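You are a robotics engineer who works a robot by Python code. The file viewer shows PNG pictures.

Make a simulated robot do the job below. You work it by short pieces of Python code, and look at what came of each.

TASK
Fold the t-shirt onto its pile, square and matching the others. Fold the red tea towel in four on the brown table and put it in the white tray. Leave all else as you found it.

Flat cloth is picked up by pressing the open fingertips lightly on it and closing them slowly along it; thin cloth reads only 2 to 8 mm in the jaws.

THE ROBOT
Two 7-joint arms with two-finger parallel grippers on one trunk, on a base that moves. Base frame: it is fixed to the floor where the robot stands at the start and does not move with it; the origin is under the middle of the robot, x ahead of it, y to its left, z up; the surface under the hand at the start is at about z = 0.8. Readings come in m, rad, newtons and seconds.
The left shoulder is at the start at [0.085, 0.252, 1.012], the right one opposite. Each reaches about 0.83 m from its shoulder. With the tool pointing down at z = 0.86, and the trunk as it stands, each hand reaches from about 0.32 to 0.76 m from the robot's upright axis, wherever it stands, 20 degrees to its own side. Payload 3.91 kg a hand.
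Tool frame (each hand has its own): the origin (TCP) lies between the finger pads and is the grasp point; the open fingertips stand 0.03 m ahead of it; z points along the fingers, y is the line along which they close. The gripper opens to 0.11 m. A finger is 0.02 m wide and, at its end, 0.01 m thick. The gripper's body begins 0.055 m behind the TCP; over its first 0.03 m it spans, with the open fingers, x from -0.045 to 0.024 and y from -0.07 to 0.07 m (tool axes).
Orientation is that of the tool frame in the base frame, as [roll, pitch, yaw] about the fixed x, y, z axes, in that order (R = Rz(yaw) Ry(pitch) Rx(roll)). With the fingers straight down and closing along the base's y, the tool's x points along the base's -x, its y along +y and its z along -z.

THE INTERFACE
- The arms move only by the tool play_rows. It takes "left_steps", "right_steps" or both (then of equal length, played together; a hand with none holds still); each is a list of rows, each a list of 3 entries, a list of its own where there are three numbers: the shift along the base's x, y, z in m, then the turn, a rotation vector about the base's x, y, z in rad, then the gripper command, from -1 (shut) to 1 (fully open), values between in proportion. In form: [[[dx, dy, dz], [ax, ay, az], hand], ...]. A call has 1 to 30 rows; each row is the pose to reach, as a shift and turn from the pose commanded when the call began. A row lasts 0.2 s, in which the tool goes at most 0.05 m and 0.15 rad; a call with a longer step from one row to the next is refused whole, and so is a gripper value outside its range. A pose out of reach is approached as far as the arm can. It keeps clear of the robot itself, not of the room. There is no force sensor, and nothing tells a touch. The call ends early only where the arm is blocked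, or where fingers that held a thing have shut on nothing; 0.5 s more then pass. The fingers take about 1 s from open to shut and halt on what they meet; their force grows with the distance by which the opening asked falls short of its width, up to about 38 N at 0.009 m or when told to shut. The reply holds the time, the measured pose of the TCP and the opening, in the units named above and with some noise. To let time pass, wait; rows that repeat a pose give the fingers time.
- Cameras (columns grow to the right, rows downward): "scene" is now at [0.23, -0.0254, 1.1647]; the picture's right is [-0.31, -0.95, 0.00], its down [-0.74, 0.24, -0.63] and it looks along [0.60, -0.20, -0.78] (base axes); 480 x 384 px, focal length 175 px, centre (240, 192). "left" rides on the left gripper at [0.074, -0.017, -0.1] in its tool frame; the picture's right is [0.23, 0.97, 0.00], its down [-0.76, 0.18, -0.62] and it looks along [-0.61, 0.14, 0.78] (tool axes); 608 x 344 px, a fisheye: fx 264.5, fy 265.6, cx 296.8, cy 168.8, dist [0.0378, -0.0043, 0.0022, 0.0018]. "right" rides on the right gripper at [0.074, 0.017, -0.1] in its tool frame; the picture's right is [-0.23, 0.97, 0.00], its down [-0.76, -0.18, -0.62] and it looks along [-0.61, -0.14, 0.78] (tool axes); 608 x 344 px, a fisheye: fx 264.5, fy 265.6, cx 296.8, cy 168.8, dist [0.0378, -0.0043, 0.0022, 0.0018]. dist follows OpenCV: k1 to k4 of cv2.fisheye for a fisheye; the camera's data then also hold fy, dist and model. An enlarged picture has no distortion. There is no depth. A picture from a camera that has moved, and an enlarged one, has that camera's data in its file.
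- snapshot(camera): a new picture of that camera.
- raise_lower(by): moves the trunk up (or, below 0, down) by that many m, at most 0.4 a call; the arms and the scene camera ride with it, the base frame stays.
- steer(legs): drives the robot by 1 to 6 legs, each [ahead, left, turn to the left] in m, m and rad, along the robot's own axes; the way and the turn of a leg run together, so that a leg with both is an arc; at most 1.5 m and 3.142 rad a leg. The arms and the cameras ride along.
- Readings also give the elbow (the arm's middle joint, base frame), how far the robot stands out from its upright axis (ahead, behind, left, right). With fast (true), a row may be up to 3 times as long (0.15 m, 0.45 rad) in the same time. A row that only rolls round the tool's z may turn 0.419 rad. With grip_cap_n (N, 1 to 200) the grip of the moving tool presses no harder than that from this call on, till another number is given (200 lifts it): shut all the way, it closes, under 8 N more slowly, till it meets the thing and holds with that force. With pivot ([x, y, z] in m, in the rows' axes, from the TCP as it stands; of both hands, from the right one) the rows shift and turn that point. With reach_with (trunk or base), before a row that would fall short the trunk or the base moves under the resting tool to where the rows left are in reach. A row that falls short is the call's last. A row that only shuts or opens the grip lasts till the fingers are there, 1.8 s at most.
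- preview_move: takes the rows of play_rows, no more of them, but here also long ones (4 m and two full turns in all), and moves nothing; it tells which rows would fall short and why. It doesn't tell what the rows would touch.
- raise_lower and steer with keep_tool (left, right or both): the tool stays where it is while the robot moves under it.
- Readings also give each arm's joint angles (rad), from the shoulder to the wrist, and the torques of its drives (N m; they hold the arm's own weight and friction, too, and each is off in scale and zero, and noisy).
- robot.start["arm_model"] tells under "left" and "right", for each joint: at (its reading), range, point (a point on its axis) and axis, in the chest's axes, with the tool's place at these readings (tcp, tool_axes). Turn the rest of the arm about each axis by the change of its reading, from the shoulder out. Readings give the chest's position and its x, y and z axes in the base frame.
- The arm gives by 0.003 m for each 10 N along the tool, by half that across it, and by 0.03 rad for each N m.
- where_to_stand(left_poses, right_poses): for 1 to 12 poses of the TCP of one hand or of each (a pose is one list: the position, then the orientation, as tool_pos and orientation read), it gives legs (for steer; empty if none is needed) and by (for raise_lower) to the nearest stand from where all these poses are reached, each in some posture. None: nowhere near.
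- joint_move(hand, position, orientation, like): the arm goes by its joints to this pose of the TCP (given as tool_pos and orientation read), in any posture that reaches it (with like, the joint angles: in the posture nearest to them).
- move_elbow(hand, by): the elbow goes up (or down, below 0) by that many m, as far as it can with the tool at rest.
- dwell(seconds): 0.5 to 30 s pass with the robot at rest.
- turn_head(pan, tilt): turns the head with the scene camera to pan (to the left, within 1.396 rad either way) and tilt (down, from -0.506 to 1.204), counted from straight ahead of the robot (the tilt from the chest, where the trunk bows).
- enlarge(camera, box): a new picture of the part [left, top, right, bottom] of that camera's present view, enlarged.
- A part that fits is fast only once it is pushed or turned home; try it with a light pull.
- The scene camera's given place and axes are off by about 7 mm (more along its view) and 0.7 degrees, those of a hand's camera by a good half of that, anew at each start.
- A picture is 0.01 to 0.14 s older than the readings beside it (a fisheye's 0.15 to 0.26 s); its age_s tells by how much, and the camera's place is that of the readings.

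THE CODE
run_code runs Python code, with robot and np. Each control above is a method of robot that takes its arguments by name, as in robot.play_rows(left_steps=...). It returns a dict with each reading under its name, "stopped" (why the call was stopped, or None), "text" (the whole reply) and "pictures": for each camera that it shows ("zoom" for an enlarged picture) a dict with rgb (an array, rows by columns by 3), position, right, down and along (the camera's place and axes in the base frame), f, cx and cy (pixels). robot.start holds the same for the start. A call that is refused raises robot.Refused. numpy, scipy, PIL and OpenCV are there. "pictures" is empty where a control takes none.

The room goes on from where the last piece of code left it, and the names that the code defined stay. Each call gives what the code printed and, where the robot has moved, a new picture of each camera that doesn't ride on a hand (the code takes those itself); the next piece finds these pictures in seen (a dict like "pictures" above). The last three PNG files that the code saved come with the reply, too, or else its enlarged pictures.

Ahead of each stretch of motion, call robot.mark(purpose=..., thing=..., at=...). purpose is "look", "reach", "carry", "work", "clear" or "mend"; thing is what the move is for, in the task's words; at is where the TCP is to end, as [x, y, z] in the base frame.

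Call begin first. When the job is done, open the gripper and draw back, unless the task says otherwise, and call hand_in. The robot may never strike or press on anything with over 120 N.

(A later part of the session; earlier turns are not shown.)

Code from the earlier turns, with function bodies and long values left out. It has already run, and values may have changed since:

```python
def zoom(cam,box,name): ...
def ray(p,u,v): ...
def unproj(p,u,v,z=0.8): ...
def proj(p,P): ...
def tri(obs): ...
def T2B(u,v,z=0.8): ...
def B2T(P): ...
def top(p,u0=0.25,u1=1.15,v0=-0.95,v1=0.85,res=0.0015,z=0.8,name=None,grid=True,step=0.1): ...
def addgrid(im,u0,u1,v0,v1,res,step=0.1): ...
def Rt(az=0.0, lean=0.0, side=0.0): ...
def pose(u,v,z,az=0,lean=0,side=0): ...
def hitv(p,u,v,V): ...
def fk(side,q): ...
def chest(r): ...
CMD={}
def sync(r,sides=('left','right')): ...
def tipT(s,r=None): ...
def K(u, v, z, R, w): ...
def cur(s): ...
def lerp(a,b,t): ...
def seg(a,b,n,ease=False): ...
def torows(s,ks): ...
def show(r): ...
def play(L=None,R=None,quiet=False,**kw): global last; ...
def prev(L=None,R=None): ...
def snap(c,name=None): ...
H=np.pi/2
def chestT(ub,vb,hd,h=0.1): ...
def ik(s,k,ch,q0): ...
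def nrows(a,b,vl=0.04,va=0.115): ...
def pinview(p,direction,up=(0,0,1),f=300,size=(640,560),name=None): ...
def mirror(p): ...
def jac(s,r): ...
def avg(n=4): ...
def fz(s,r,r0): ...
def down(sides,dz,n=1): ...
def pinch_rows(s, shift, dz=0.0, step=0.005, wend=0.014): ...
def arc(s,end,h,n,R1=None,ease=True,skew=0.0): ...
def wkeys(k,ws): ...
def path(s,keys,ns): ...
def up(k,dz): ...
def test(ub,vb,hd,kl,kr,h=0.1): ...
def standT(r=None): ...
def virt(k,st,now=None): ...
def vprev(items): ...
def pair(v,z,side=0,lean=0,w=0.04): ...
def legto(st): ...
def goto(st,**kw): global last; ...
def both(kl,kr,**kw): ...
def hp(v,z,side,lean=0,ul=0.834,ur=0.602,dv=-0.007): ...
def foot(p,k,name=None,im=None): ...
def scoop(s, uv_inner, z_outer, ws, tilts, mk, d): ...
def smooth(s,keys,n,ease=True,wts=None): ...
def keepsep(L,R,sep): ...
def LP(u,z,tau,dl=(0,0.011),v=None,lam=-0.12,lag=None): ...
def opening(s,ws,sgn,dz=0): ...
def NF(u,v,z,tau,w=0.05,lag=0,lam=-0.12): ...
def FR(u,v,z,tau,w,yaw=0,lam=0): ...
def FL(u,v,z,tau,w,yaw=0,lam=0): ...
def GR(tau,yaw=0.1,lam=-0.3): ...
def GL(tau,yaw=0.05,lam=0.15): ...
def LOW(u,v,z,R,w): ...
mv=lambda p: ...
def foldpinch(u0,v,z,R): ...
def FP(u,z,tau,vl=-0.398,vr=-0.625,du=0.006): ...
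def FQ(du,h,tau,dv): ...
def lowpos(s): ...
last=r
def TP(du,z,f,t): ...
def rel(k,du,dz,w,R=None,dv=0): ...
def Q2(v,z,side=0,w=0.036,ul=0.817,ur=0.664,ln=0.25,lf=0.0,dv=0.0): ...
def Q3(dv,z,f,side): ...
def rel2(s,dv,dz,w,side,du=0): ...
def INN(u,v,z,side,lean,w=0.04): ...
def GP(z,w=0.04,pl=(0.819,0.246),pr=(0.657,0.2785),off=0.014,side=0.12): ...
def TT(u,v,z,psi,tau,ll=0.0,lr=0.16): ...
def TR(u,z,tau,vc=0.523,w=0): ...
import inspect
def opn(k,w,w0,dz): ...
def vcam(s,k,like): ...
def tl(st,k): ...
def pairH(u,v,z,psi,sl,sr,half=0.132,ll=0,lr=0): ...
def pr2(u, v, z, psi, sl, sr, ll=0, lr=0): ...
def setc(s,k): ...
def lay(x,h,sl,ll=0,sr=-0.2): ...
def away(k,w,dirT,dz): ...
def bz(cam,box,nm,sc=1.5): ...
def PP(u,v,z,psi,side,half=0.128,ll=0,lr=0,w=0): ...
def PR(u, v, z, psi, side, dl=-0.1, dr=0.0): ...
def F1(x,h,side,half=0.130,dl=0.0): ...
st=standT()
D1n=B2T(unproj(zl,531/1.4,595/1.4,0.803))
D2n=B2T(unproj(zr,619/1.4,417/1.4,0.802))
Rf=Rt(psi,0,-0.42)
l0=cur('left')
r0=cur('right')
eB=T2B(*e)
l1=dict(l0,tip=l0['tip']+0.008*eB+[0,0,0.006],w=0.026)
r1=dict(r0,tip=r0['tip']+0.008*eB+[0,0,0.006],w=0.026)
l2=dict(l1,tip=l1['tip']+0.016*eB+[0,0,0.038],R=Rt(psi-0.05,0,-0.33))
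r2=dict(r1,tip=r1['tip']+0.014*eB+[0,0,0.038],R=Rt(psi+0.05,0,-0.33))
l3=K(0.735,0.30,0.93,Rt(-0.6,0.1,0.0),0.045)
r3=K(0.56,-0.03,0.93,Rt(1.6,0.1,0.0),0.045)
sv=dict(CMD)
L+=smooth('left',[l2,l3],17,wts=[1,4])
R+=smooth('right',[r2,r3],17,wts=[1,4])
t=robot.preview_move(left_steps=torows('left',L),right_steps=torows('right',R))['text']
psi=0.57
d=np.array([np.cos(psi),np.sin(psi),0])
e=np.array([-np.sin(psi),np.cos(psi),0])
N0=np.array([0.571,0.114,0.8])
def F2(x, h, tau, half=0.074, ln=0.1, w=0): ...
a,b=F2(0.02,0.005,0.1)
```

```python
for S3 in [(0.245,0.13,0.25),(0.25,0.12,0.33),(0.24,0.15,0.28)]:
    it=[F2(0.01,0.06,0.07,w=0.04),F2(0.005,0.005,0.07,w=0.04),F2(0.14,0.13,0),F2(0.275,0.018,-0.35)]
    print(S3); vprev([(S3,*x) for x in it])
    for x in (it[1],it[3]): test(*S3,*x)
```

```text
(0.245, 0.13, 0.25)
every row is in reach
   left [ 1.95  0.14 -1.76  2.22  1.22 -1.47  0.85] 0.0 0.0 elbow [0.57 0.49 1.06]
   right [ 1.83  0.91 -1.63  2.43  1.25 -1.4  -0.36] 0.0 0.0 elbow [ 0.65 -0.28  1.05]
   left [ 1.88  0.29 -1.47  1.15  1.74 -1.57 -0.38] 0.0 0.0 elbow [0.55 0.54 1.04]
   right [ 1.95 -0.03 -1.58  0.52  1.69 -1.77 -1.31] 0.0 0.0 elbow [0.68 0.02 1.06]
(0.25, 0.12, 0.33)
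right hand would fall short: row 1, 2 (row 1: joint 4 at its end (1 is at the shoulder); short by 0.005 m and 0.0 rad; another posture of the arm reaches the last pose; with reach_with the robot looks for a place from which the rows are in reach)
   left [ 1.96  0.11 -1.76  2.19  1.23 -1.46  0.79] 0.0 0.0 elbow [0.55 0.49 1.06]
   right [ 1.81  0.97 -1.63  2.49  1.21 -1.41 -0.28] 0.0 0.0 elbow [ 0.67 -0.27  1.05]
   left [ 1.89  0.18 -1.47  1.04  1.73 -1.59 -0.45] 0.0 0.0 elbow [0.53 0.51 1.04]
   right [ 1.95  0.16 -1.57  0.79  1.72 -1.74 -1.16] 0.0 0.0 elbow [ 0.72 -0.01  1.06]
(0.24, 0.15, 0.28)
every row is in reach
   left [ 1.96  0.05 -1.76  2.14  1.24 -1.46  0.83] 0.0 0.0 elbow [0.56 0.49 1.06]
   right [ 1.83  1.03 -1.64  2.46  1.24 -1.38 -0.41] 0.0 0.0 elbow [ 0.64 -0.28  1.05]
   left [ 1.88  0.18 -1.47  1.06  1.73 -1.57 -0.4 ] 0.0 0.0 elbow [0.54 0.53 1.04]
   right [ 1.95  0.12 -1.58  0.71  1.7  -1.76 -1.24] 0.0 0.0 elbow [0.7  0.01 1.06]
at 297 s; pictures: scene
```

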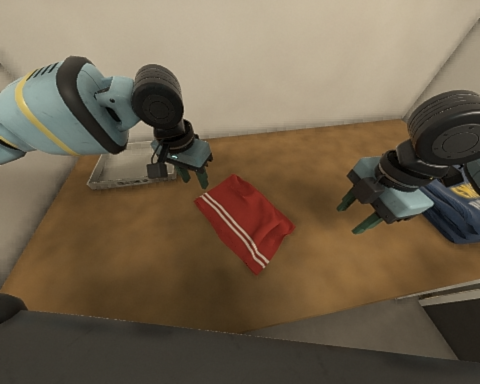

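```python
S3=(0.24,0.135,0.24)
hl,hr=F2(0.012,0.045,0.07,w=0.042)
robot.mark(purpose='reach',thing='red tea towel',at=list(map(float,hr['tip']+[0,0,0.03])))
r=goto(S3,keep_tool='left'); CMD['left']['w']=0.045; CMD['right']['w']=0.045
zs=bz('scene',[170,160,330,290],'z1.png',1.5); im=top(zs,0.48,0.92,-0.02,0.38,0.0005,0.804,'t1.png',step=0.05)
n=max(nrows(cur('left'),hl),nrows(cur('right'),hr))+2
L=seg(cur('left'),hl,n,True); R=seg(cur('right'),hr,n,True)
t=robot.preview_move(left_steps=torows('left',L),right_steps=torows('right',R))['text']; print(t,n)
if t.startswith('every row'):
    r=play(L,R)
    kl,kr=F2(0.012,0.004,0.07,w=0.042)
    zl=bz('left',[190,10,410,185],'z2.png',1); foot(zl,kl,'z2.png')
    zr=bz('right',[190,10,410,185],'z3.png',1); foot(zr,kr,'z3.png')
```

```text
t 301.5 stopped None base [0.2385 0.1309] 0.247 out [0.57, 0.3, 0.4, 0.56] chestz 1.1108
  left tip [0.734  0.299  0.9304] err [0. 0. 0.] w 0.0437 elb [0.5361 0.5599 1.123 ] 
     q [2.152, 0.368, -1.508, 1.651, 1.595, -1.56, 0.447] tq [18.39, -0.34, 7.22, -0.47, -0.11, 0.17, 0.02]
  right tip [0.6989 0.0389 0.9308] err [0. 0. 0.] w 0.0462 elb [ 0.648  -0.2803  1.1131] 
     q [2.129, 0.92, -1.461, 2.129, 1.731, -1.6, -0.663] tq [15.2, 0.68, 8.08, -1.37, 0.21, 0.06, 0.61]
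every row is in reach 9
t 303.8 stopped None base [0.2385 0.131 ] 0.247 out [0.47, 0.3, 0.34, 0.56] chestz 1.1118
  left tip [0.5418 0.1829 0.8444] err [ 0.6087  0.1224 -0.5707] w 0.0409 elb [0.5642 0.4976 1.082 ] 
     q [2.037, 0.161, -1.667, 2.224, 1.346, -1.503, 0.827] tq [13.37, 0.39, 6.93, 0.42, 0.0, 0.15, -0.05]
  right tip [0.6207 0.0585 0.8447] err [-0.3449  0.3113 -0.2869] w 0.043 elb [ 0.6493 -0.2747  1.069 ] 
     q [1.944, 0.902, -1.567, 2.419, 1.405, -1.449, -0.379] tq [13.38, 1.76, 7.18, 0.02, 0.22, 0.13, 0.54]
at 304 s; pictures: scene, t1.png, z2.png, z3.png
```

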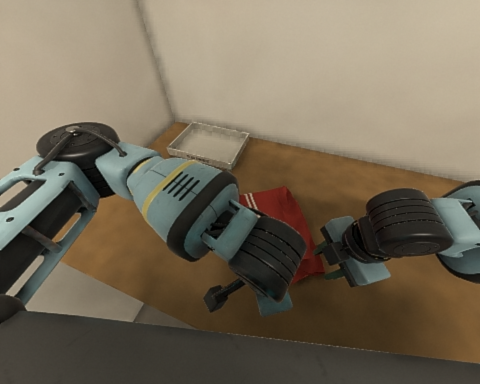

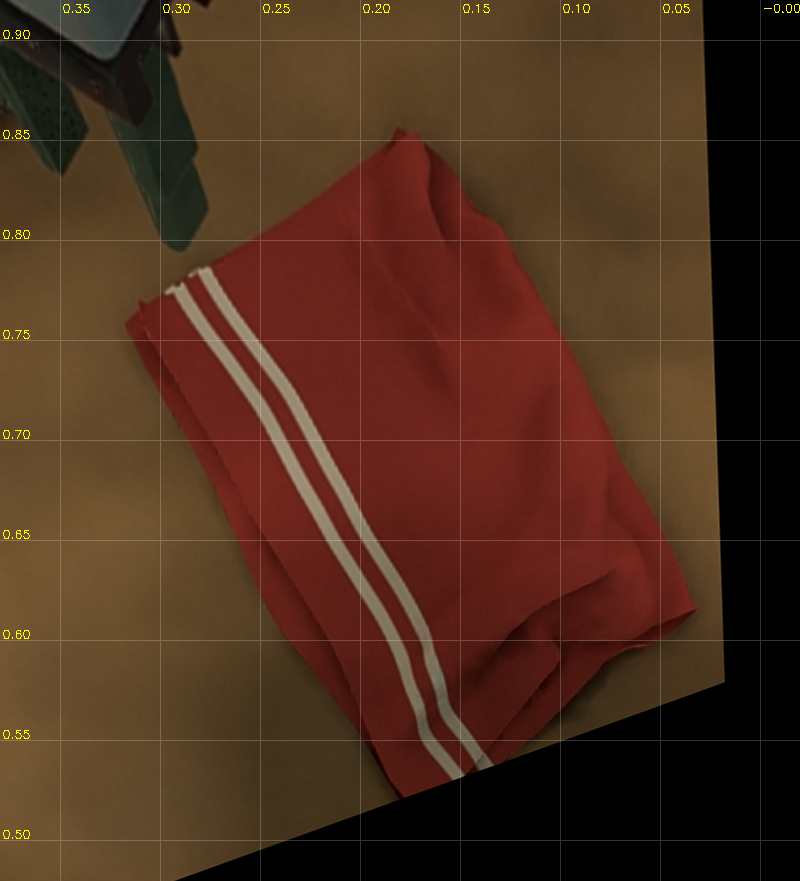

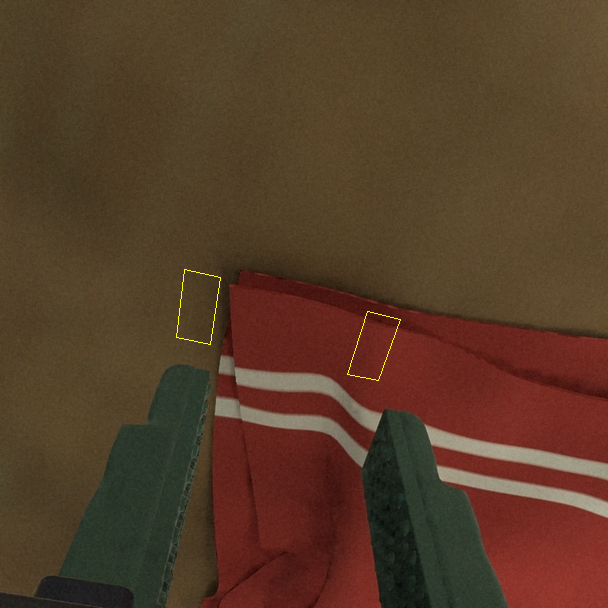

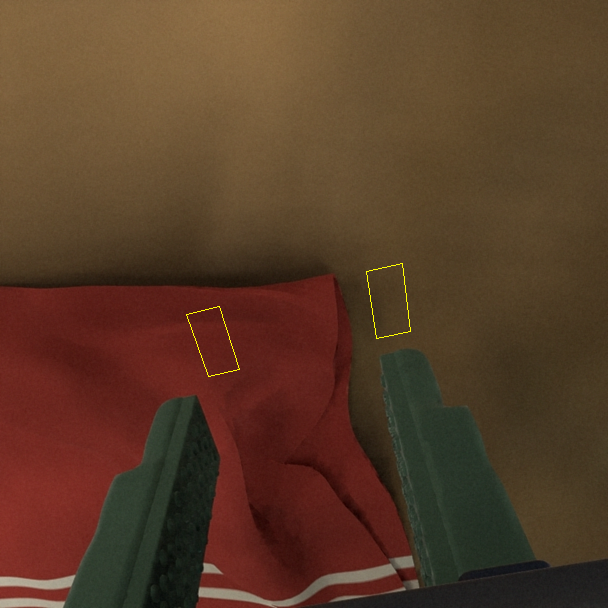

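```python
def F2k(xl,yl,xr,yr,h,tau,ln=0.04,w=0,hr=None):
    return K(*(N0+xl*d+yl*e+[0,0,h]),Rt(psi-H,ln,tau),w),K(*(N0+xr*d+yr*e+[0,0,h if hr is None else hr]),Rt(psi+H,ln,-tau),w)
k1=F2k(0.0075,0.0705,0.0105,-0.0755,0.024,0.07,w=0.038); k2=F2k(0.0075,0.0705,0.0105,-0.0755,0.006,0.07,w=0.038)
L=path('left',[k1[0],k2[0]],[2,3]); R=path('right',[k1[1],k2[1]],[2,3])
t=robot.preview_move(left_steps=torows('left',L),right_steps=torows('right',R))['text']; print(t)
if t.startswith('every row'):
    r=play(L,R,quiet=True)
    for i in range(4):
        es={s:(tipT(s,last)-tipT(s))[2] for s in('left','right')}; print({s:(tipT(s)[2].round(4),round(x*1000,1)) for s,x in es.items()})
        todo=[s for s in es if es[s]<0.0013 and tipT(s)[2]>0.7985]
        if not todo: break
        down(todo,0.002)
    zl=bz('left',[210,50,400,200],'z2.png',1); zr=bz('right',[205,50,395,200],'z3.png',1)
```

```text
every row is in reach
{'left': (np.float64(0.806), np.float64(-0.5)), 'right': (np.float64(0.806), np.float64(0.1))}
{'left': (np.float64(0.804), np.float64(-0.3)), 'right': (np.float64(0.804), np.float64(-0.2))}
{'left': (np.float64(0.802), np.float64(0.2)), 'right': (np.float64(0.802), np.float64(1.7))}
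{'left': (np.float64(0.8), np.float64(1.9)), 'right': (np.float64(0.802), np.float64(1.7))}
at 307 s; pictures: scene, z2.png, z3.png
```

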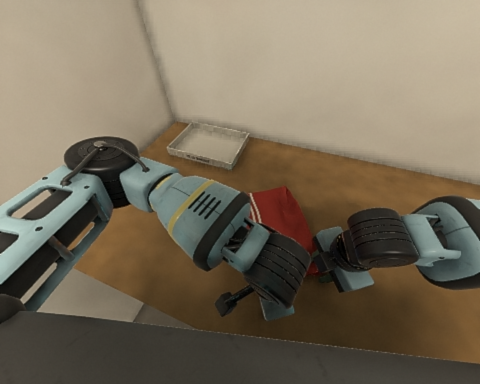

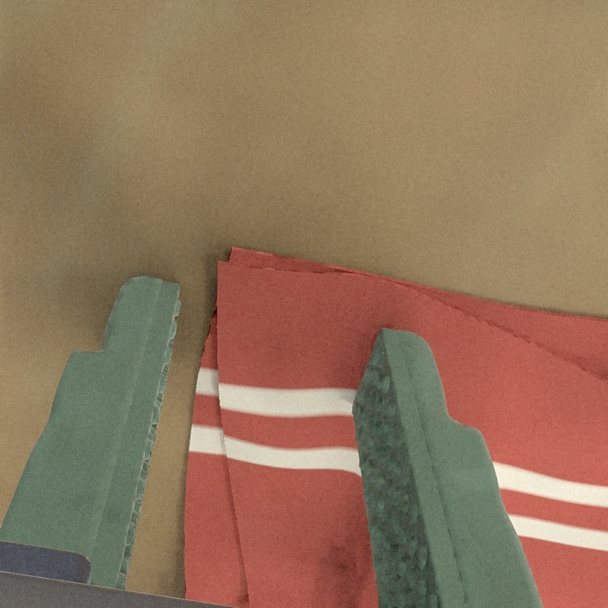

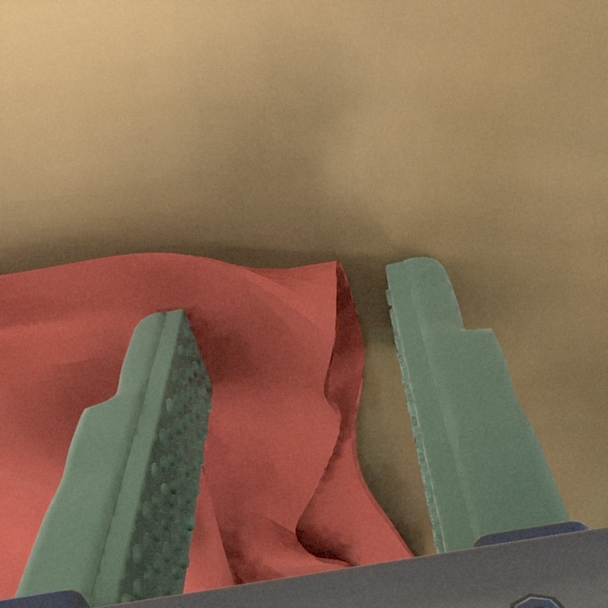

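```python
robot.mark(purpose='work',thing='red tea towel',at=list(map(float,F2(0.27,0.02,-0.35)[1]['tip']+[0,0,0.03])))
L=pinch_rows('left',d[:2],dz=0.0); R=pinch_rows('right',d[:2],dz=0.0)
r=play(L,R,quiet=True); print(last['left_grip_width'],last['right_grip_width'])
a=cur('left'); b=cur('right'); dB=T2B(*d)
a2=dict(a,tip=a['tip']+0.004*dB+[0,0,0.036]); b2=dict(b,tip=b['tip']+0.003*dB+[0,0,0.034])
r=play(seg(a,a2,3,True),seg(b,b2,3,True))
zl=bz('left',[170,10,470,210],'z2.png',1); zr=bz('right',[130,10,430,210],'z3.png',1)
```

```text
0.0046 0.0046
t 309.2 stopped None base [0.2385 0.131 ] 0.247 out [0.47, 0.3, 0.34, 0.54] chestz 1.1114
  left tip [0.556  0.1888 0.836 ] err [-0.0681  0.6152 -0.013 ] w 0.0024 elb [0.5653 0.4938 1.0823] 
     q [2.04, 0.15, -1.686, 2.142, 1.391, -1.511, 0.754] tq [14.27, -0.03, 6.58, 0.73, -0.07, -0.05, 0.08]
  right tip [0.6374 0.0663 0.8358] err [ 0.7772 -0.0081 -0.1994] w 0.0032 elb [ 0.661 -0.256  1.068] 
     q [1.955, 0.836, -1.6, 2.36, 1.361, -1.484, -0.363] tq [14.16, 0.89, 7.24, -0.33, 0.16, 0.01, 0.54]
at 309 s; pictures: scene, z2.png, z3.png
```

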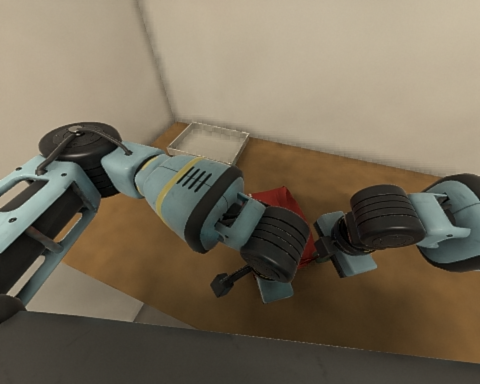

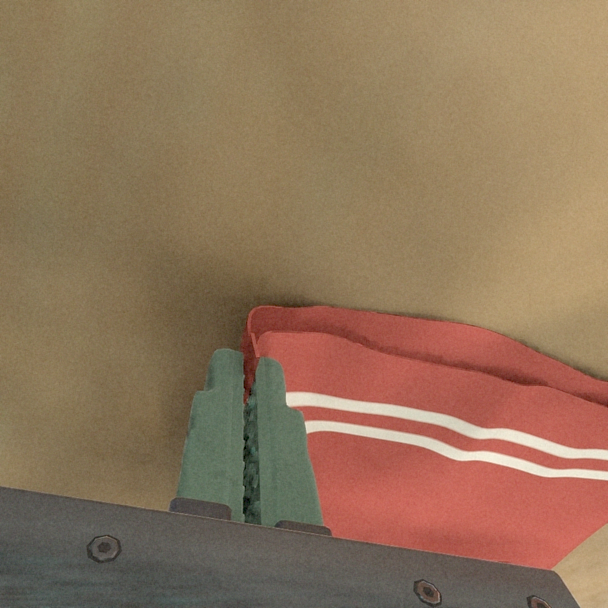

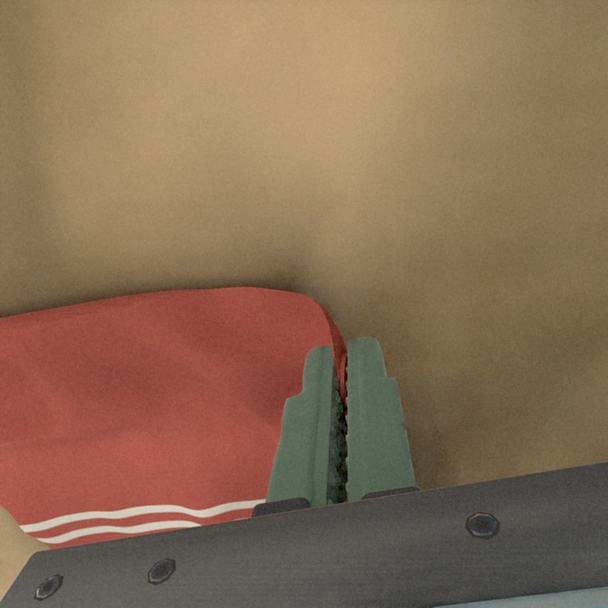

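```python
def G(t,h,tau):
    xl=0.0235+t*(0.256-0.0235); xr=0.0265+t*(0.245-0.0265)
    return F2k(xl,0.0705-0.013*t,xr,-0.0755-0.012*t,h,tau)
ks=[G(0.16,0.075,0.1),G(0.33,0.107,0.06),G(0.5,0.121,-0.04),G(0.68,0.10,-0.18),G(0.9,0.046,-0.33)]
L=smooth('left',[k[0] for k in ks],17,wts=[1,1,.9,1,1.4]); R=smooth('right',[k[1] for k in ks],17,wts=[1,1,.9,1,1.4])
t=robot.preview_move(left_steps=torows('left',L),right_steps=torows('right',R))['text']; print(t)
if t.startswith('every row'):
    r=play(L,R)
    zl=bz('left',[110,0,480,210],'z2.png',1.3); zr=bz('right',[110,0,480,210],'z3.png',1.3); zs=bz('scene',[215,165,335,261],'z1.png',2)
```

```text
every row is in reach
t 313.1 stopped None base [0.2385 0.131 ] 0.247 out [0.68, 0.3, 0.38, 0.37] chestz 1.111
  left tip [0.7356 0.2892 0.8463] err [0.3657 0.0793 0.3109] w 0.0024 elb [0.5508 0.5282 1.0609] 
     q [1.962, 0.26, -1.513, 1.285, 1.775, -1.599, -0.218] tq [20.21, 0.36, 6.65, 0.93, 0.26, 0.09, 0.03]
  right tip [0.8058 0.1617 0.8461] err [ 0.3222 -0.0534  0.1012] w 0.0032 elb [ 0.7022 -0.0656  1.077 ] 
     q [2.019, 0.246, -1.599, 1.094, 1.728, -1.763, -1.028] tq [21.96, 1.01, 7.4, -0.69, 0.36, -0.24, 0.65]
at 313 s; pictures: scene, z2.png, z3.png, z1.png
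```

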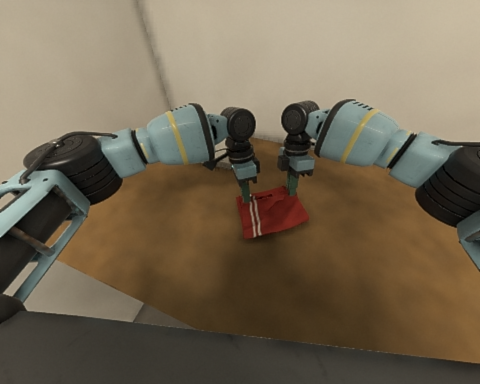

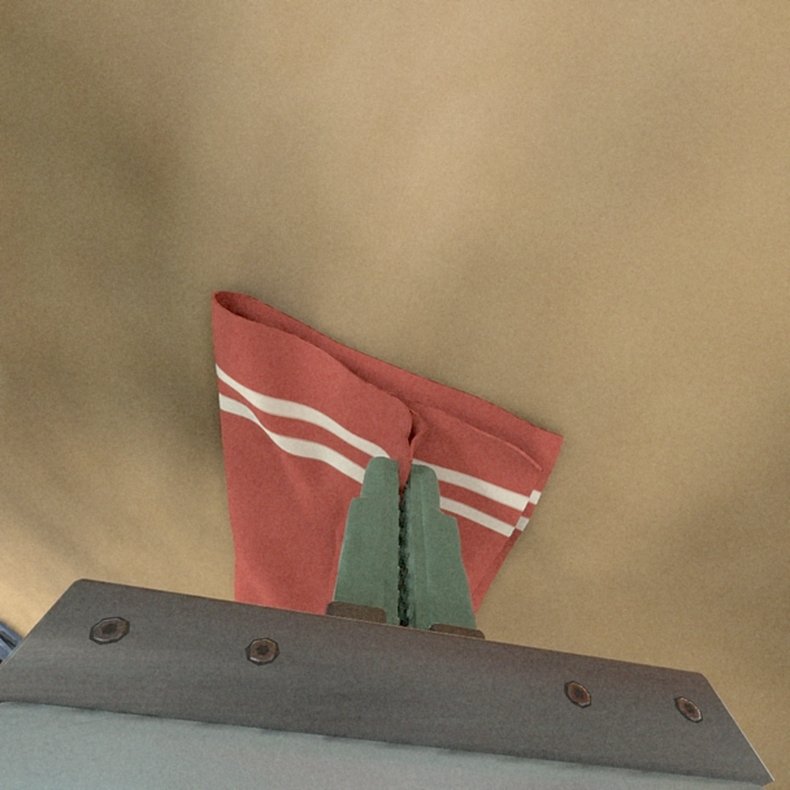

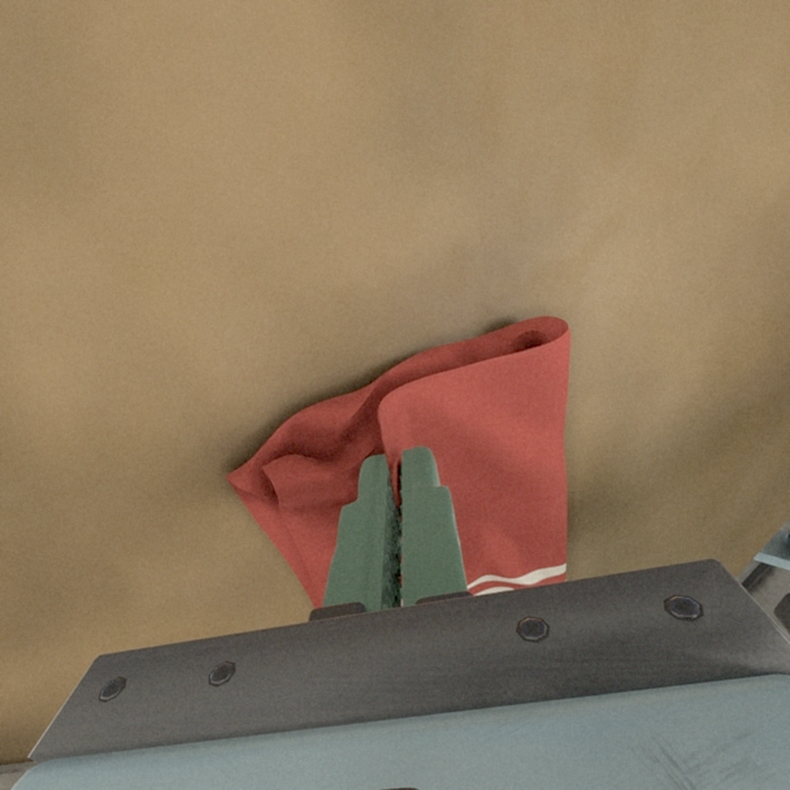

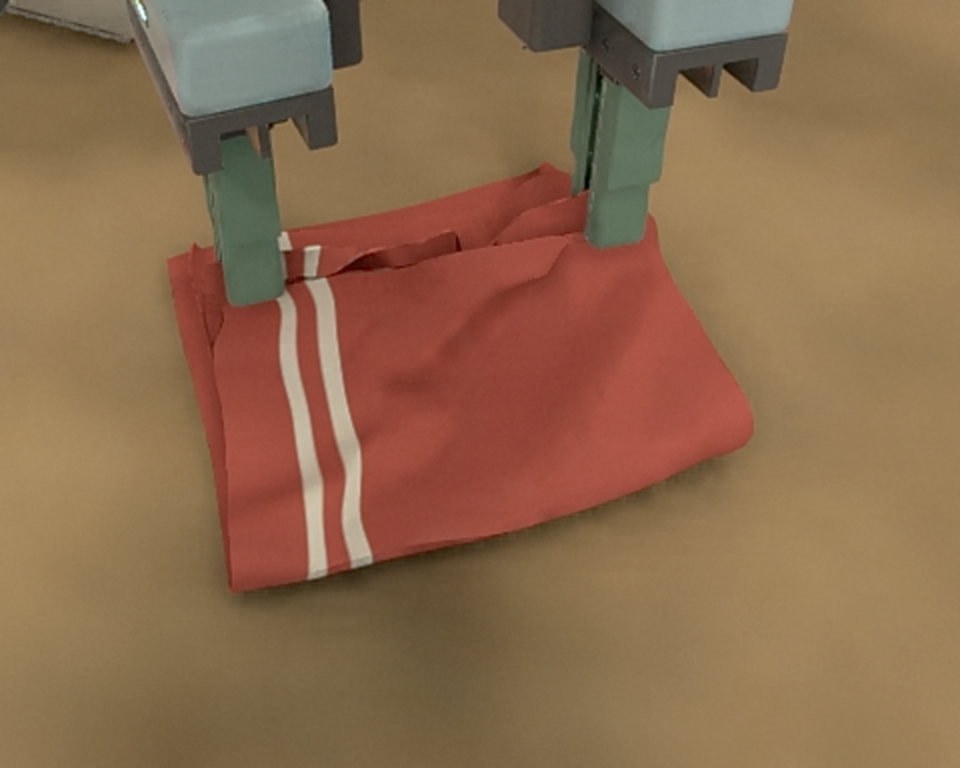

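```python
def xy(p): return np.round([(p-N0)@d,(p-N0)@e,p[2]],4)
for nm,z,pt,zz in [('D1',zl,(563,437),0.803),('L stripe edge mid',zl,(400,372),0.803),('L fold',zl,(213,297),0.815),('B',zr,(228,476),0.806),('R edge 1',zr,(300,410),0.808),('R edge 2',zr,(420,352),0.808),('R fold',zr,(565,325),0.815),('R side edge',zr,(310,600),0.803),('R top edge',zr,(382,405),0.842),('L top edge',zl,(410,410),0.842)]:
    print(nm,xy(B2T(unproj(z,pt[0]/1.3,pt[1]/1.3,zz))))
for s in('left','right'): print(s,xy(tipT(s,last)))
```

```text
D1 [0.2844 0.0775 0.803 ]
L stripe edge mid [0.2127 0.0799 0.803 ]
L fold [0.1326 0.0868 0.815 ]
B [ 0.2858 -0.0913  0.806 ]
R edge 1 [ 0.248  -0.1074  0.808 ]
R edge 2 [ 0.195  -0.1129  0.808 ]
R fold [ 0.1334 -0.1057  0.815 ]
R side edge [ 0.2824 -0.0061  0.803 ]
R top edge [ 0.2223 -0.1115  0.842 ]
L top edge [0.2294 0.0823 0.842 ]
left [0.2331 0.0587 0.8463]
right [ 0.2234 -0.0865  0.8461]
at 313 s; pictures: none, as the robot has not moved
```

```python
a,b=F2k(0.257,0.0575,0.255,-0.0855,0.018,-0.38,hr=0.021)
L=seg(cur('left'),a,4,True); R=seg(cur('right'),b,4,True)
t=robot.preview_move(left_steps=torows('left',L),right_steps=torows('right',R))['text']; print(t)
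if t.startswith('every row'):
    r=play(L,R)
    zl=bz('left',[110,0,480,210],'z2.png',1.1); zr=bz('right',[110,0,480,210],'z3.png',1.1); zs=bz('scene',[215,165,335,261],'z1.png',2)
```

```text
every row is in reach
t 314.3 stopped None base [0.2385 0.131 ] 0.247 out [0.72, 0.3, 0.36, 0.31] chestz 1.111
  left tip [0.7562 0.3005 0.8184] err [-0.152  -0.5628  0.3689] w 0.0024 elb [0.5554 0.5108 1.0451] 
     q [1.913, 0.206, -1.51, 1.087, 1.777, -1.609, -0.361] tq [21.38, -0.02, 6.33, 1.32, 0.21, 0.02, 0.05]
  right tip [0.8319 0.1792 0.8204] err [ 0.0523 -0.4208 -0.6332] w 0.0032 elb [0.6878 0.0003 1.062 ] 
     q [1.976, 0.044, -1.62, 0.672, 1.698, -1.799, -1.248] tq [23.21, 0.66, 5.21, -0.58, 0.19, -0.24, 0.57]
at 314 s; pictures: scene, z2.png, z3.png, z1.png
```

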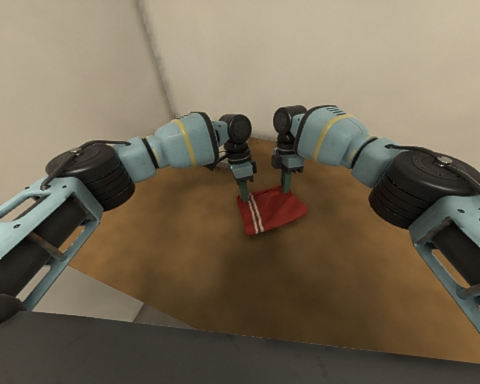

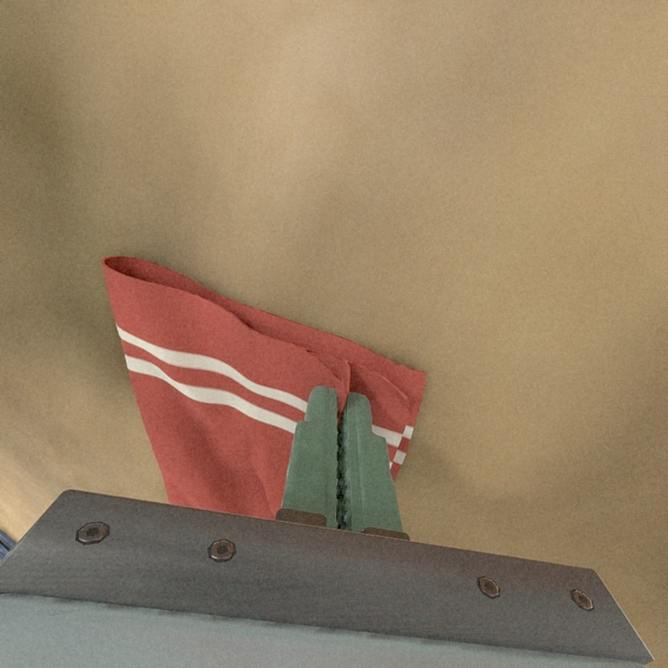

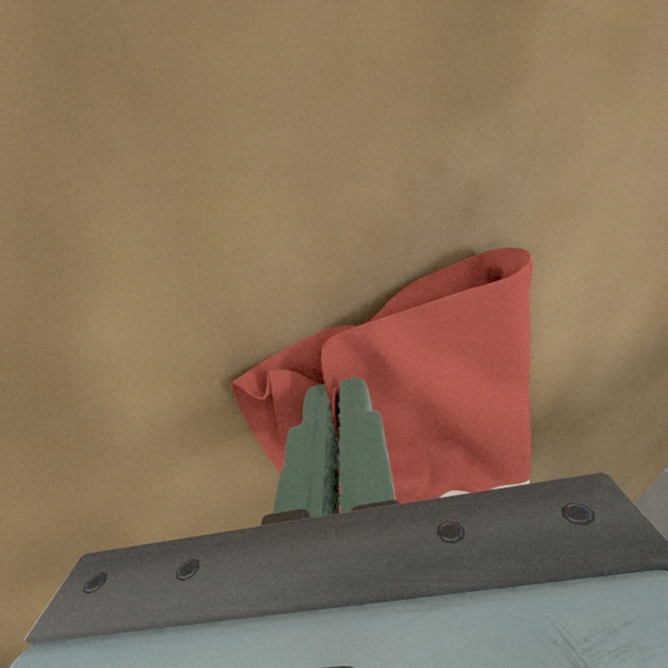

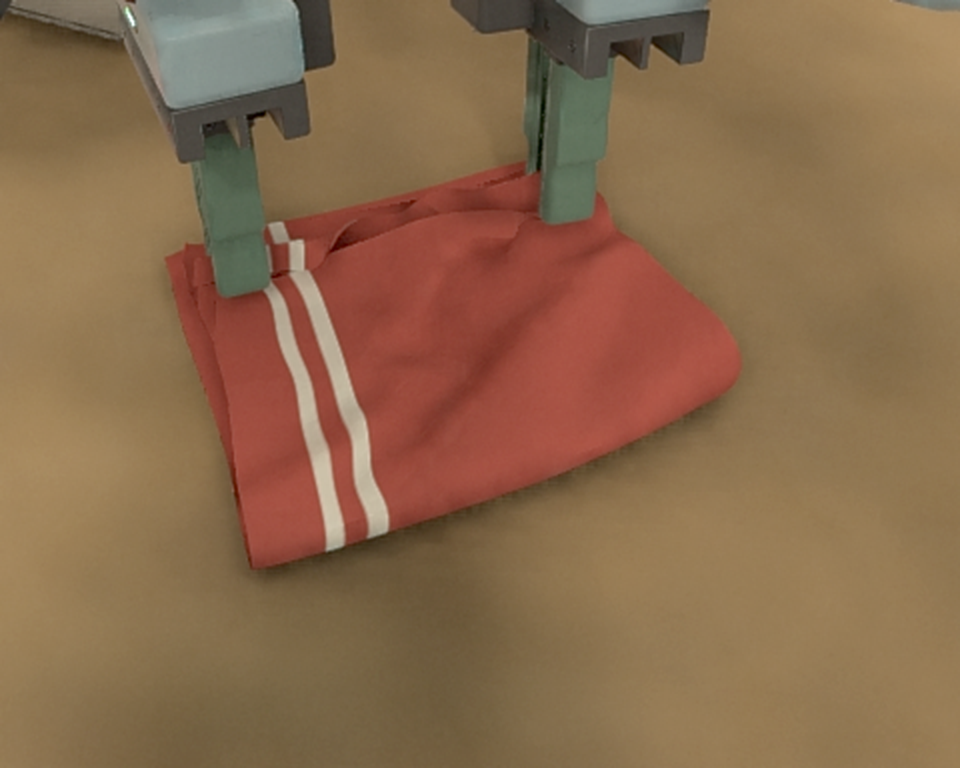

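```python
l0=cur('left'); r0=cur('right')
l1=dict(l0,tip=l0['tip']+0.008*dB+[0,0,0.006],w=0.026); r1=dict(r0,tip=r0['tip']+0.008*dB+[0,0,0.006],w=0.026)
l2=dict(l1,tip=l1['tip']+0.016*dB+[0,0,0.04],R=Rt(psi-H+0.04,0.04,-0.25)); r2=dict(r1,tip=r1['tip']+0.014*dB+[0,0,0.04],R=Rt(psi+H-0.04,0.04,0.22))
l3=K(0.77,0.34,0.925,Rt(-0.1,0.05,0.0),0.045); r3=K(0.70,-0.01,0.93,Rt(1.3,0.25,0.0),0.045)
L=seg(dict(l0,w=0.007),l1,3)+[l1]; R=seg(dict(r0,w=0.007),r1,3)+[r1]
sv=dict(CMD); setc('left',l1); setc('right',r1)
L+=smooth('left',[l2,l3],15,wts=[1,3.3]); R+=smooth('right',[r2,r3],15,wts=[1,3.3]); CMD.update(sv)
t=robot.preview_move(left_steps=torows('left',L),right_steps=torows('right',R))['text']; print(t)
if t.startswith('every row'):
    robot.mark(purpose='clear',thing='red tea towel',at=list(map(float,l3['tip']+[0,0,0.03])))
    r=play(L,R)
    zs=bz('scene',[222,170,322,250],'z1.png',2); im=top(zs,0.60,0.90,0.05,0.36,0.0004,0.808,'t1.png',step=0.05)
    pr=snap('right','a_right.png')
```

```text
every row is in reach
t 318.6 stopped None base [0.2385 0.131 ] 0.247 out [0.6, 0.3, 0.4, 0.62] chestz 1.1115
  left tip [0.7704 0.34   0.9244] err [ 0.434  -0.0269 -0.5593] w 0.0444 elb [0.5386 0.5555 1.1278] 
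     q [2.169, 0.353, -1.56, 1.466, 1.604, -1.581, 0.768] tq [19.89, -0.26, 7.27, -0.47, -0.06, 0.11, -0.03]
  right tip [ 0.7001 -0.0096  0.9294] err [ 0.0677  0.3536 -0.5599] w 0.0451 elb [ 0.5835 -0.3524  1.1087] 
     q [2.119, 1.211, -1.459, 2.288, 1.667, -1.419, 0.024] tq [11.46, 1.46, 7.85, -1.33, 0.1, 0.36, 0.63]
at 319 s; pictures: scene, z1.png, t1.png, a_right.png
```

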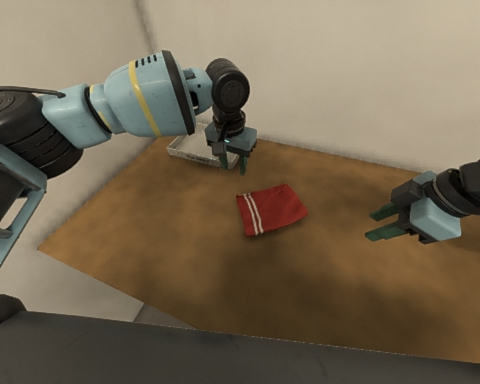

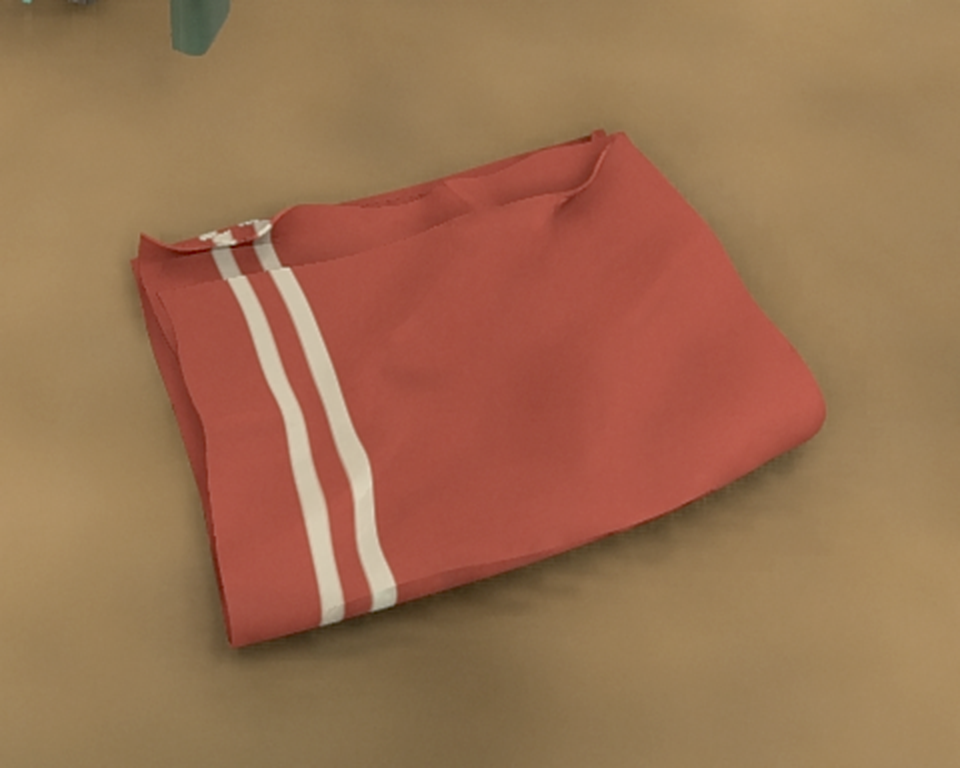

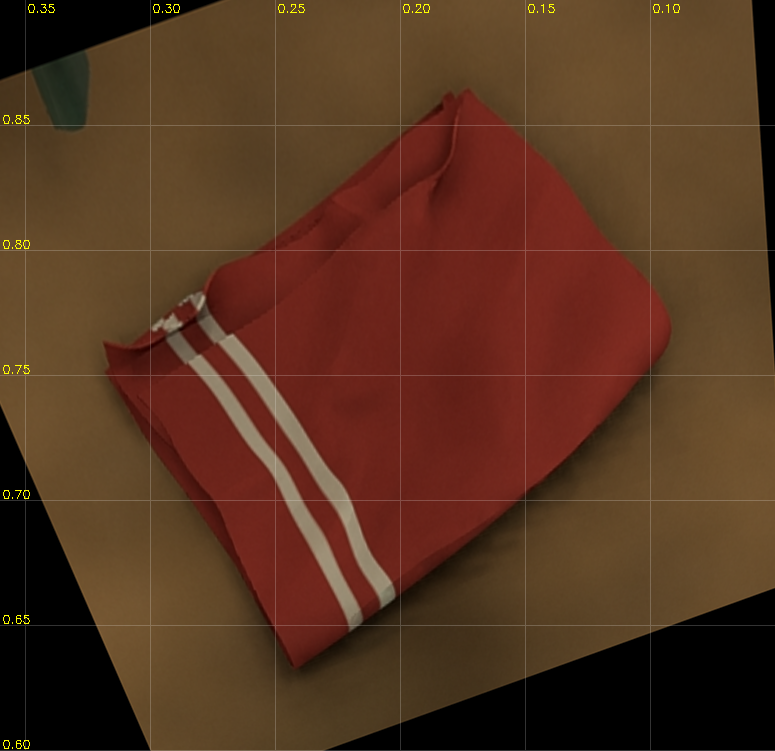

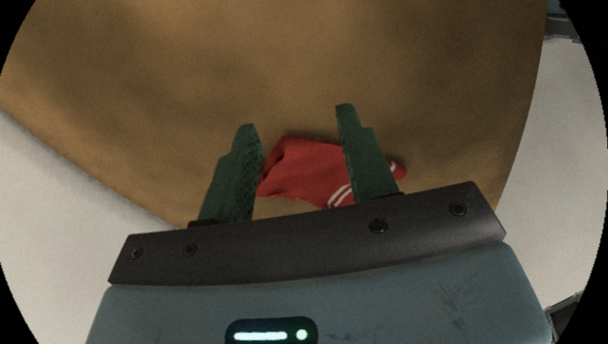

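```python
zr=bz('right',[240,115,340,215],'z3.png',1.4)
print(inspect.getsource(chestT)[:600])
```

```text
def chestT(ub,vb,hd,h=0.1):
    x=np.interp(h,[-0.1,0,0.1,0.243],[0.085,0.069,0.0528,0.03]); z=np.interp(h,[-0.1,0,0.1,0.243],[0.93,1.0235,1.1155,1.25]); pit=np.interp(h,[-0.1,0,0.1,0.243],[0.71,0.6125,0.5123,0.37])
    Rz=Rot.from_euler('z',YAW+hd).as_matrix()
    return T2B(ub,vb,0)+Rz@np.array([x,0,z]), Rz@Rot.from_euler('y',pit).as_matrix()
at 319 s; pictures: z3.png
```

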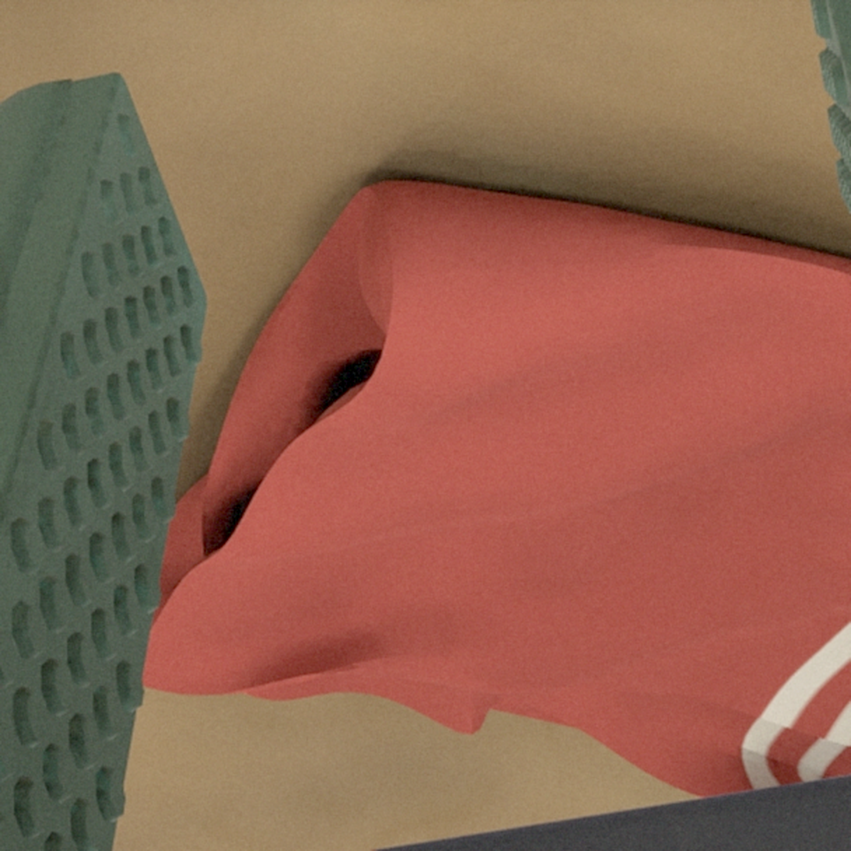

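```python
qL=np.array(last['left_joint angles']); qR=np.array(last['right_joint angles'])
def tl(st,k):
    qq,ep,er,el=ik('left',k,chestT(*st,0.1),qL); print(np.round(st,2),B2T(k['tip']).round(2),np.round(qq,2),round(ep,3),round(er,3),'elbow',np.round(el,2))
for S4 in [(0.275,0.265,-0.16),(0.275,0.25,-0.2)]:
    ks=[K(0.77,0.34,0.925,Rt(-0.1,0.05,0.0),0.045),K(0.81,0.15,0.86,Rt(0.66,0,0.14),0.05),K(0.808,0.152,0.805,Rt(0.66,0,0.14),0.05),K(0.76,0.23,0.95,Rt(0.55,0,0.1),0),K(0.85,0.42,1.04,Rt(0.25,0,0.2),0),K(0.975,0.625,1.03,Rt(0,0,0.35),0),K(0.975,0.55,0.92,Rt(0,0,0.55),0),K(0.975,0.46,0.825,Rt(0,0,0.65),0)]
    for k in ks: tl(S4,k)
    prev([virt(k,S4) for k in ks],None)
```

```text
[ 0.28  0.26 -0.16] [0.77 0.34 0.92] [ 2.18  0.68 -1.57  1.95  1.62 -1.59  1.33] 0.0 0.0 elbow [0.69 0.64 1.13]
[ 0.28  0.26 -0.16] [0.81 0.15 0.86] [ 2.07 -0.04 -1.64  1.06  1.64 -1.63  1.91] 0.0 0.0 elbow [0.7  0.41 1.1 ]
[ 0.28  0.26 -0.16] [0.81 0.15 0.8 ] [ 1.97 -0.04 -1.67  1.04  1.57 -1.57  1.91] 0.0 0.0 elbow [0.7  0.41 1.07]
[ 0.28  0.26 -0.16] [0.76 0.23 0.95] [ 2.27  0.28 -1.63  1.6   1.8  -1.65  2.03] 0.0 0.0 elbow [0.71 0.51 1.17]
[ 0.28  0.26 -0.16] [0.85 0.42 1.04] [ 2.39  0.61 -1.59  1.47  1.75 -1.94  1.27] 0.0 0.0 elbow [0.68 0.62 1.19]
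[ 0.28  0.26 -0.16] [0.97 0.62 1.03] [ 2.38  0.64 -1.75  0.86  1.42 -1.84  0.3 ] 0.0 0.0 elbow [0.68 0.63 1.18]
[ 0.28  0.26 -0.16] [0.97 0.55 0.92] [ 2.21  0.49 -1.86  0.97  1.34 -1.77  0.59] 0.0 0.0 elbow [0.71 0.58 1.14]
[ 0.28  0.26 -0.16] [0.97 0.46 0.82] [ 2.02  0.17 -1.92  0.66  1.3  -1.7   0.66] 0.0 0.0 elbow [0.72 0.48 1.07]
every row is in reach
[ 0.28  0.25 -0.2 ] [0.77 0.34 0.92] [ 2.18  0.78 -1.57  2.01  1.62 -1.59  1.33] 0.0 0.0 elbow [0.69 0.64 1.13]
[ 0.28  0.25 -0.2 ] [0.81 0.15 0.86] [ 2.08  0.08 -1.65  1.19  1.65 -1.62  1.97] 0.0 0.0 elbow [0.72 0.41 1.1 ]
[ 0.28  0.25 -0.2 ] [0.81 0.15 0.8 ] [ 1.98  0.08 -1.67  1.18  1.57 -1.56  1.96] 0.0 0.0 elbow [0.72 0.41 1.07]
[ 0.28  0.25 -0.2 ] [0.76 0.23 0.95] [ 2.28  0.38 -1.63  1.69  1.8  -1.65  2.05] 0.0 0.0 elbow [0.72 0.52 1.17]
[ 0.28  0.25 -0.2 ] [0.85 0.42 1.04] [ 2.4   0.71 -1.59  1.54  1.75 -1.96  1.28] 0.0 0.0 elbow [0.69 0.62 1.19]
[ 0.28  0.25 -0.2 ] [0.97 0.62 1.03] [ 2.4   0.75 -1.75  0.93  1.4  -1.85  0.3 ] 0.0 0.0 elbow [0.68 0.63 1.18]
[ 0.28  0.25 -0.2 ] [0.97 0.55 0.92] [ 2.23  0.61 -1.86  1.06  1.33 -1.77  0.6 ] 0.0 0.0 elbow [0.71 0.59 1.14]
[ 0.28  0.25 -0.2 ] [0.97 0.46 0.82] [ 2.04  0.31 -1.92  0.82  1.3  -1.71  0.72] 0.0 0.0 elbow [0.73 0.49 1.08]
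every row is in reach
at 319 s; pictures: scene
```

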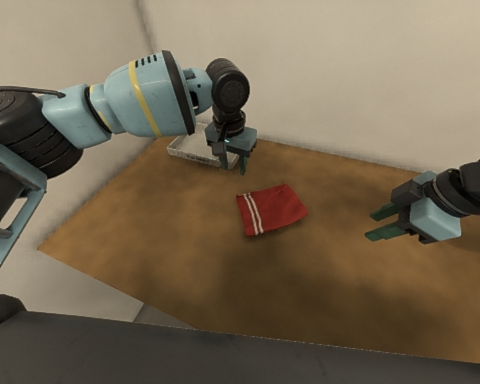

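```python
S4=(0.27,0.255,-0.18)
hl=K(0.808,0.152,0.862,Rt(0.66,0,0.14),0.052)
robot.mark(purpose='reach',thing='red tea towel',at=list(map(float,hl['tip']+[0,0,-0.025])))
r=goto(S4,keep_tool='left'); CMD['left']['w']=0.045; CMD['right']['w']=0.045
zs=bz('scene',[190,160,310,256],'z1.png',1.5); ps=snap('scene')
mid=lerp(cur('left'),hl,0.6); mid['tip']=mid['tip']+[0,0,0.014]
L=smooth('left',[mid,hl],10,wts=[1.3,1])
t=robot.preview_move(left_steps=torows('left',L))['text']; print(t)
if t.startswith('every row'):
    r=play(L,None)
    k=dict(hl,tip=T2B(0.808,0.152,0.808))
    zl=bz('left',[190,0,470,210],'z2.png',1); foot(zl,k,'z2.png')
    pr=snap('right','a_right.png')
```

```text
t 322.8 stopped None base [0.2708 0.2555] -0.185 out [0.51, 0.3, 0.51, 0.62] chestz 1.1114
  left tip [0.7704 0.3383 0.925 ] err [0. 0. 0.] w 0.0444 elb [0.6858 0.6392 1.1278] 
     q [2.189, 0.733, -1.557, 1.976, 1.62, -1.602, 1.319] tq [16.06, -0.36, 7.04, -0.78, -0.06, 0.07, 0.03]
  right tip [ 0.6312 -0.0647  0.9295] err [0. 0. 0.] w 0.0451 elb [ 0.3825 -0.3273  1.1089] 
     q [2.119, 1.211, -1.457, 2.29, 1.667, -1.419, 0.026] tq [11.93, 0.53, 7.43, -1.57, 0.17, 0.2, 0.57]
every row is in reach
t 325.3 stopped None base [0.2708 0.2555] -0.185 out [0.62, 0.3, 0.31, 0.62] chestz 1.1114
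  left tip [0.8081 0.1527 0.862 ] err [0.1451 0.7113 0.0088] w 0.0508 elb [0.713  0.4132 1.0971] 
     q [2.08, 0.04, -1.63, 1.143, 1.642, -1.648, 1.95] tq [20.41, -0.2, 6.01, -0.31, -0.06, -0.13, -0.05]
  right tip [ 0.6312 -0.0642  0.9297] err [0.0326 0.5375 0.2   ] w 0.0451 elb [ 0.3825 -0.3273  1.1089] 
     q [2.119, 1.211, -1.457, 2.29, 1.667, -1.419, 0.026] tq [11.46, 1.15, 7.88, -1.52, 0.18, 0.25, 0.59]
at 325 s; pictures: scene, z1.png, z2.png, a_right.png
```

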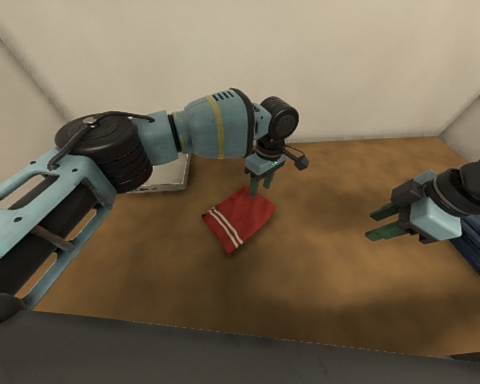

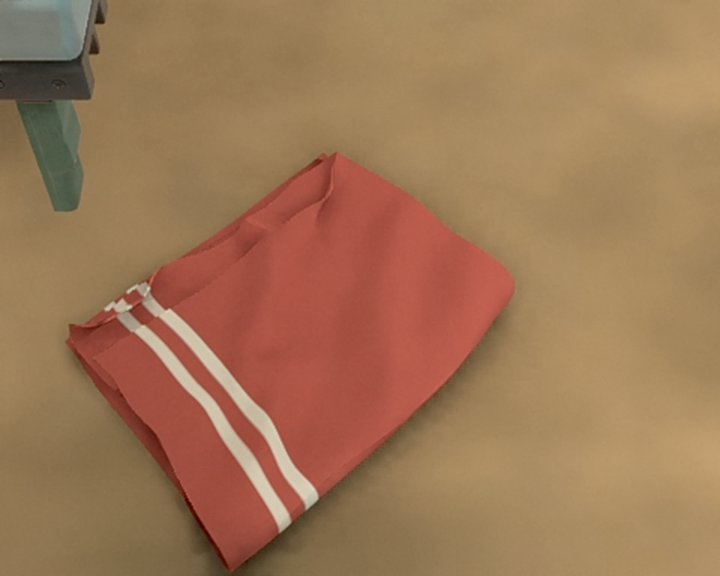

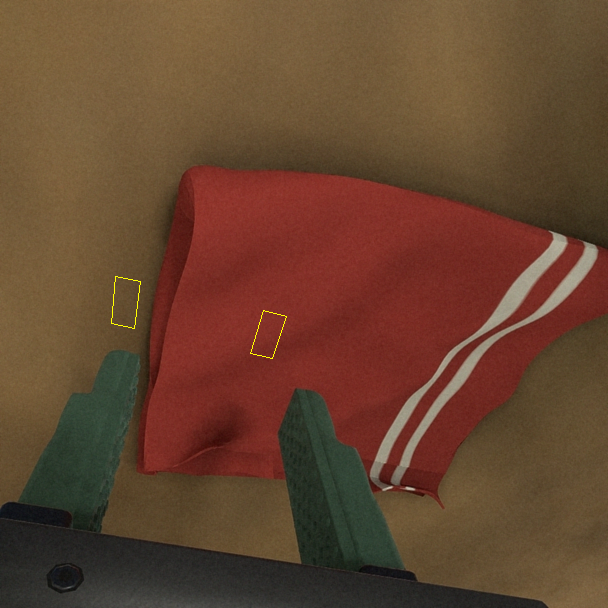

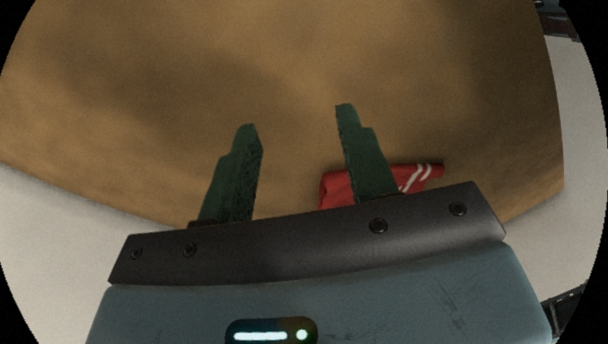

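```python
az=0.66; d2=np.array([np.cos(az),np.sin(az),0]); e2=np.array([-np.sin(az),np.cos(az),0]); O=np.array([0.808,0.152,0.8])
def xy2(p): return np.round([(p-O)@d2,(p-O)@e2,p[2]],4)
for nm,pt,zz in [('near corner',(187,170),0.815),('far corner',(141,471),0.815),('bottom loop mid',(154,310),0.806),('top loop mid',(174,310),0.825),('top loop mid lo',(174,310),0.815),('near side',(330,172),0.815),('far side',(270,476),0.808)]:
    print(nm,xy2(B2T(unproj(zl,pt[0],pt[1],zz))))
X,er=tri([(zl,141,471),(zs,336/1.5,152/1.5)]); print(xy2(B2T(X)),er)
X,er=tri([(zl,187,170),(zs,514/1.5,285/1.5)]); print(xy2(B2T(X)),er)
zl2=bz('left',[235,60,335,180],'z2.png',1.3)
zs2=bz('scene',[95,135,200,200],'z1.png',1.5)
```

```text
near corner [-0.0528 -0.0156  0.815 ]
far corner [ 0.0828 -0.0138  0.815 ]
bottom loop mid [ 0.0001 -0.0186  0.806 ]
top loop mid [-0.0088 -0.013   0.825 ]
top loop mid lo [-0.0049 -0.0117  0.815 ]
near side [-0.0628  0.0331  0.815 ]
far side [0.0852 0.0605 0.808 ]
[ 0.0576 -0.0125  0.8258] [np.float64(0.012), np.float64(0.012)]
[-0.062  -0.0178  0.8094] [np.float64(0.0101), np.float64(0.0101)]
at 325 s; pictures: z2.png, z1.png
```

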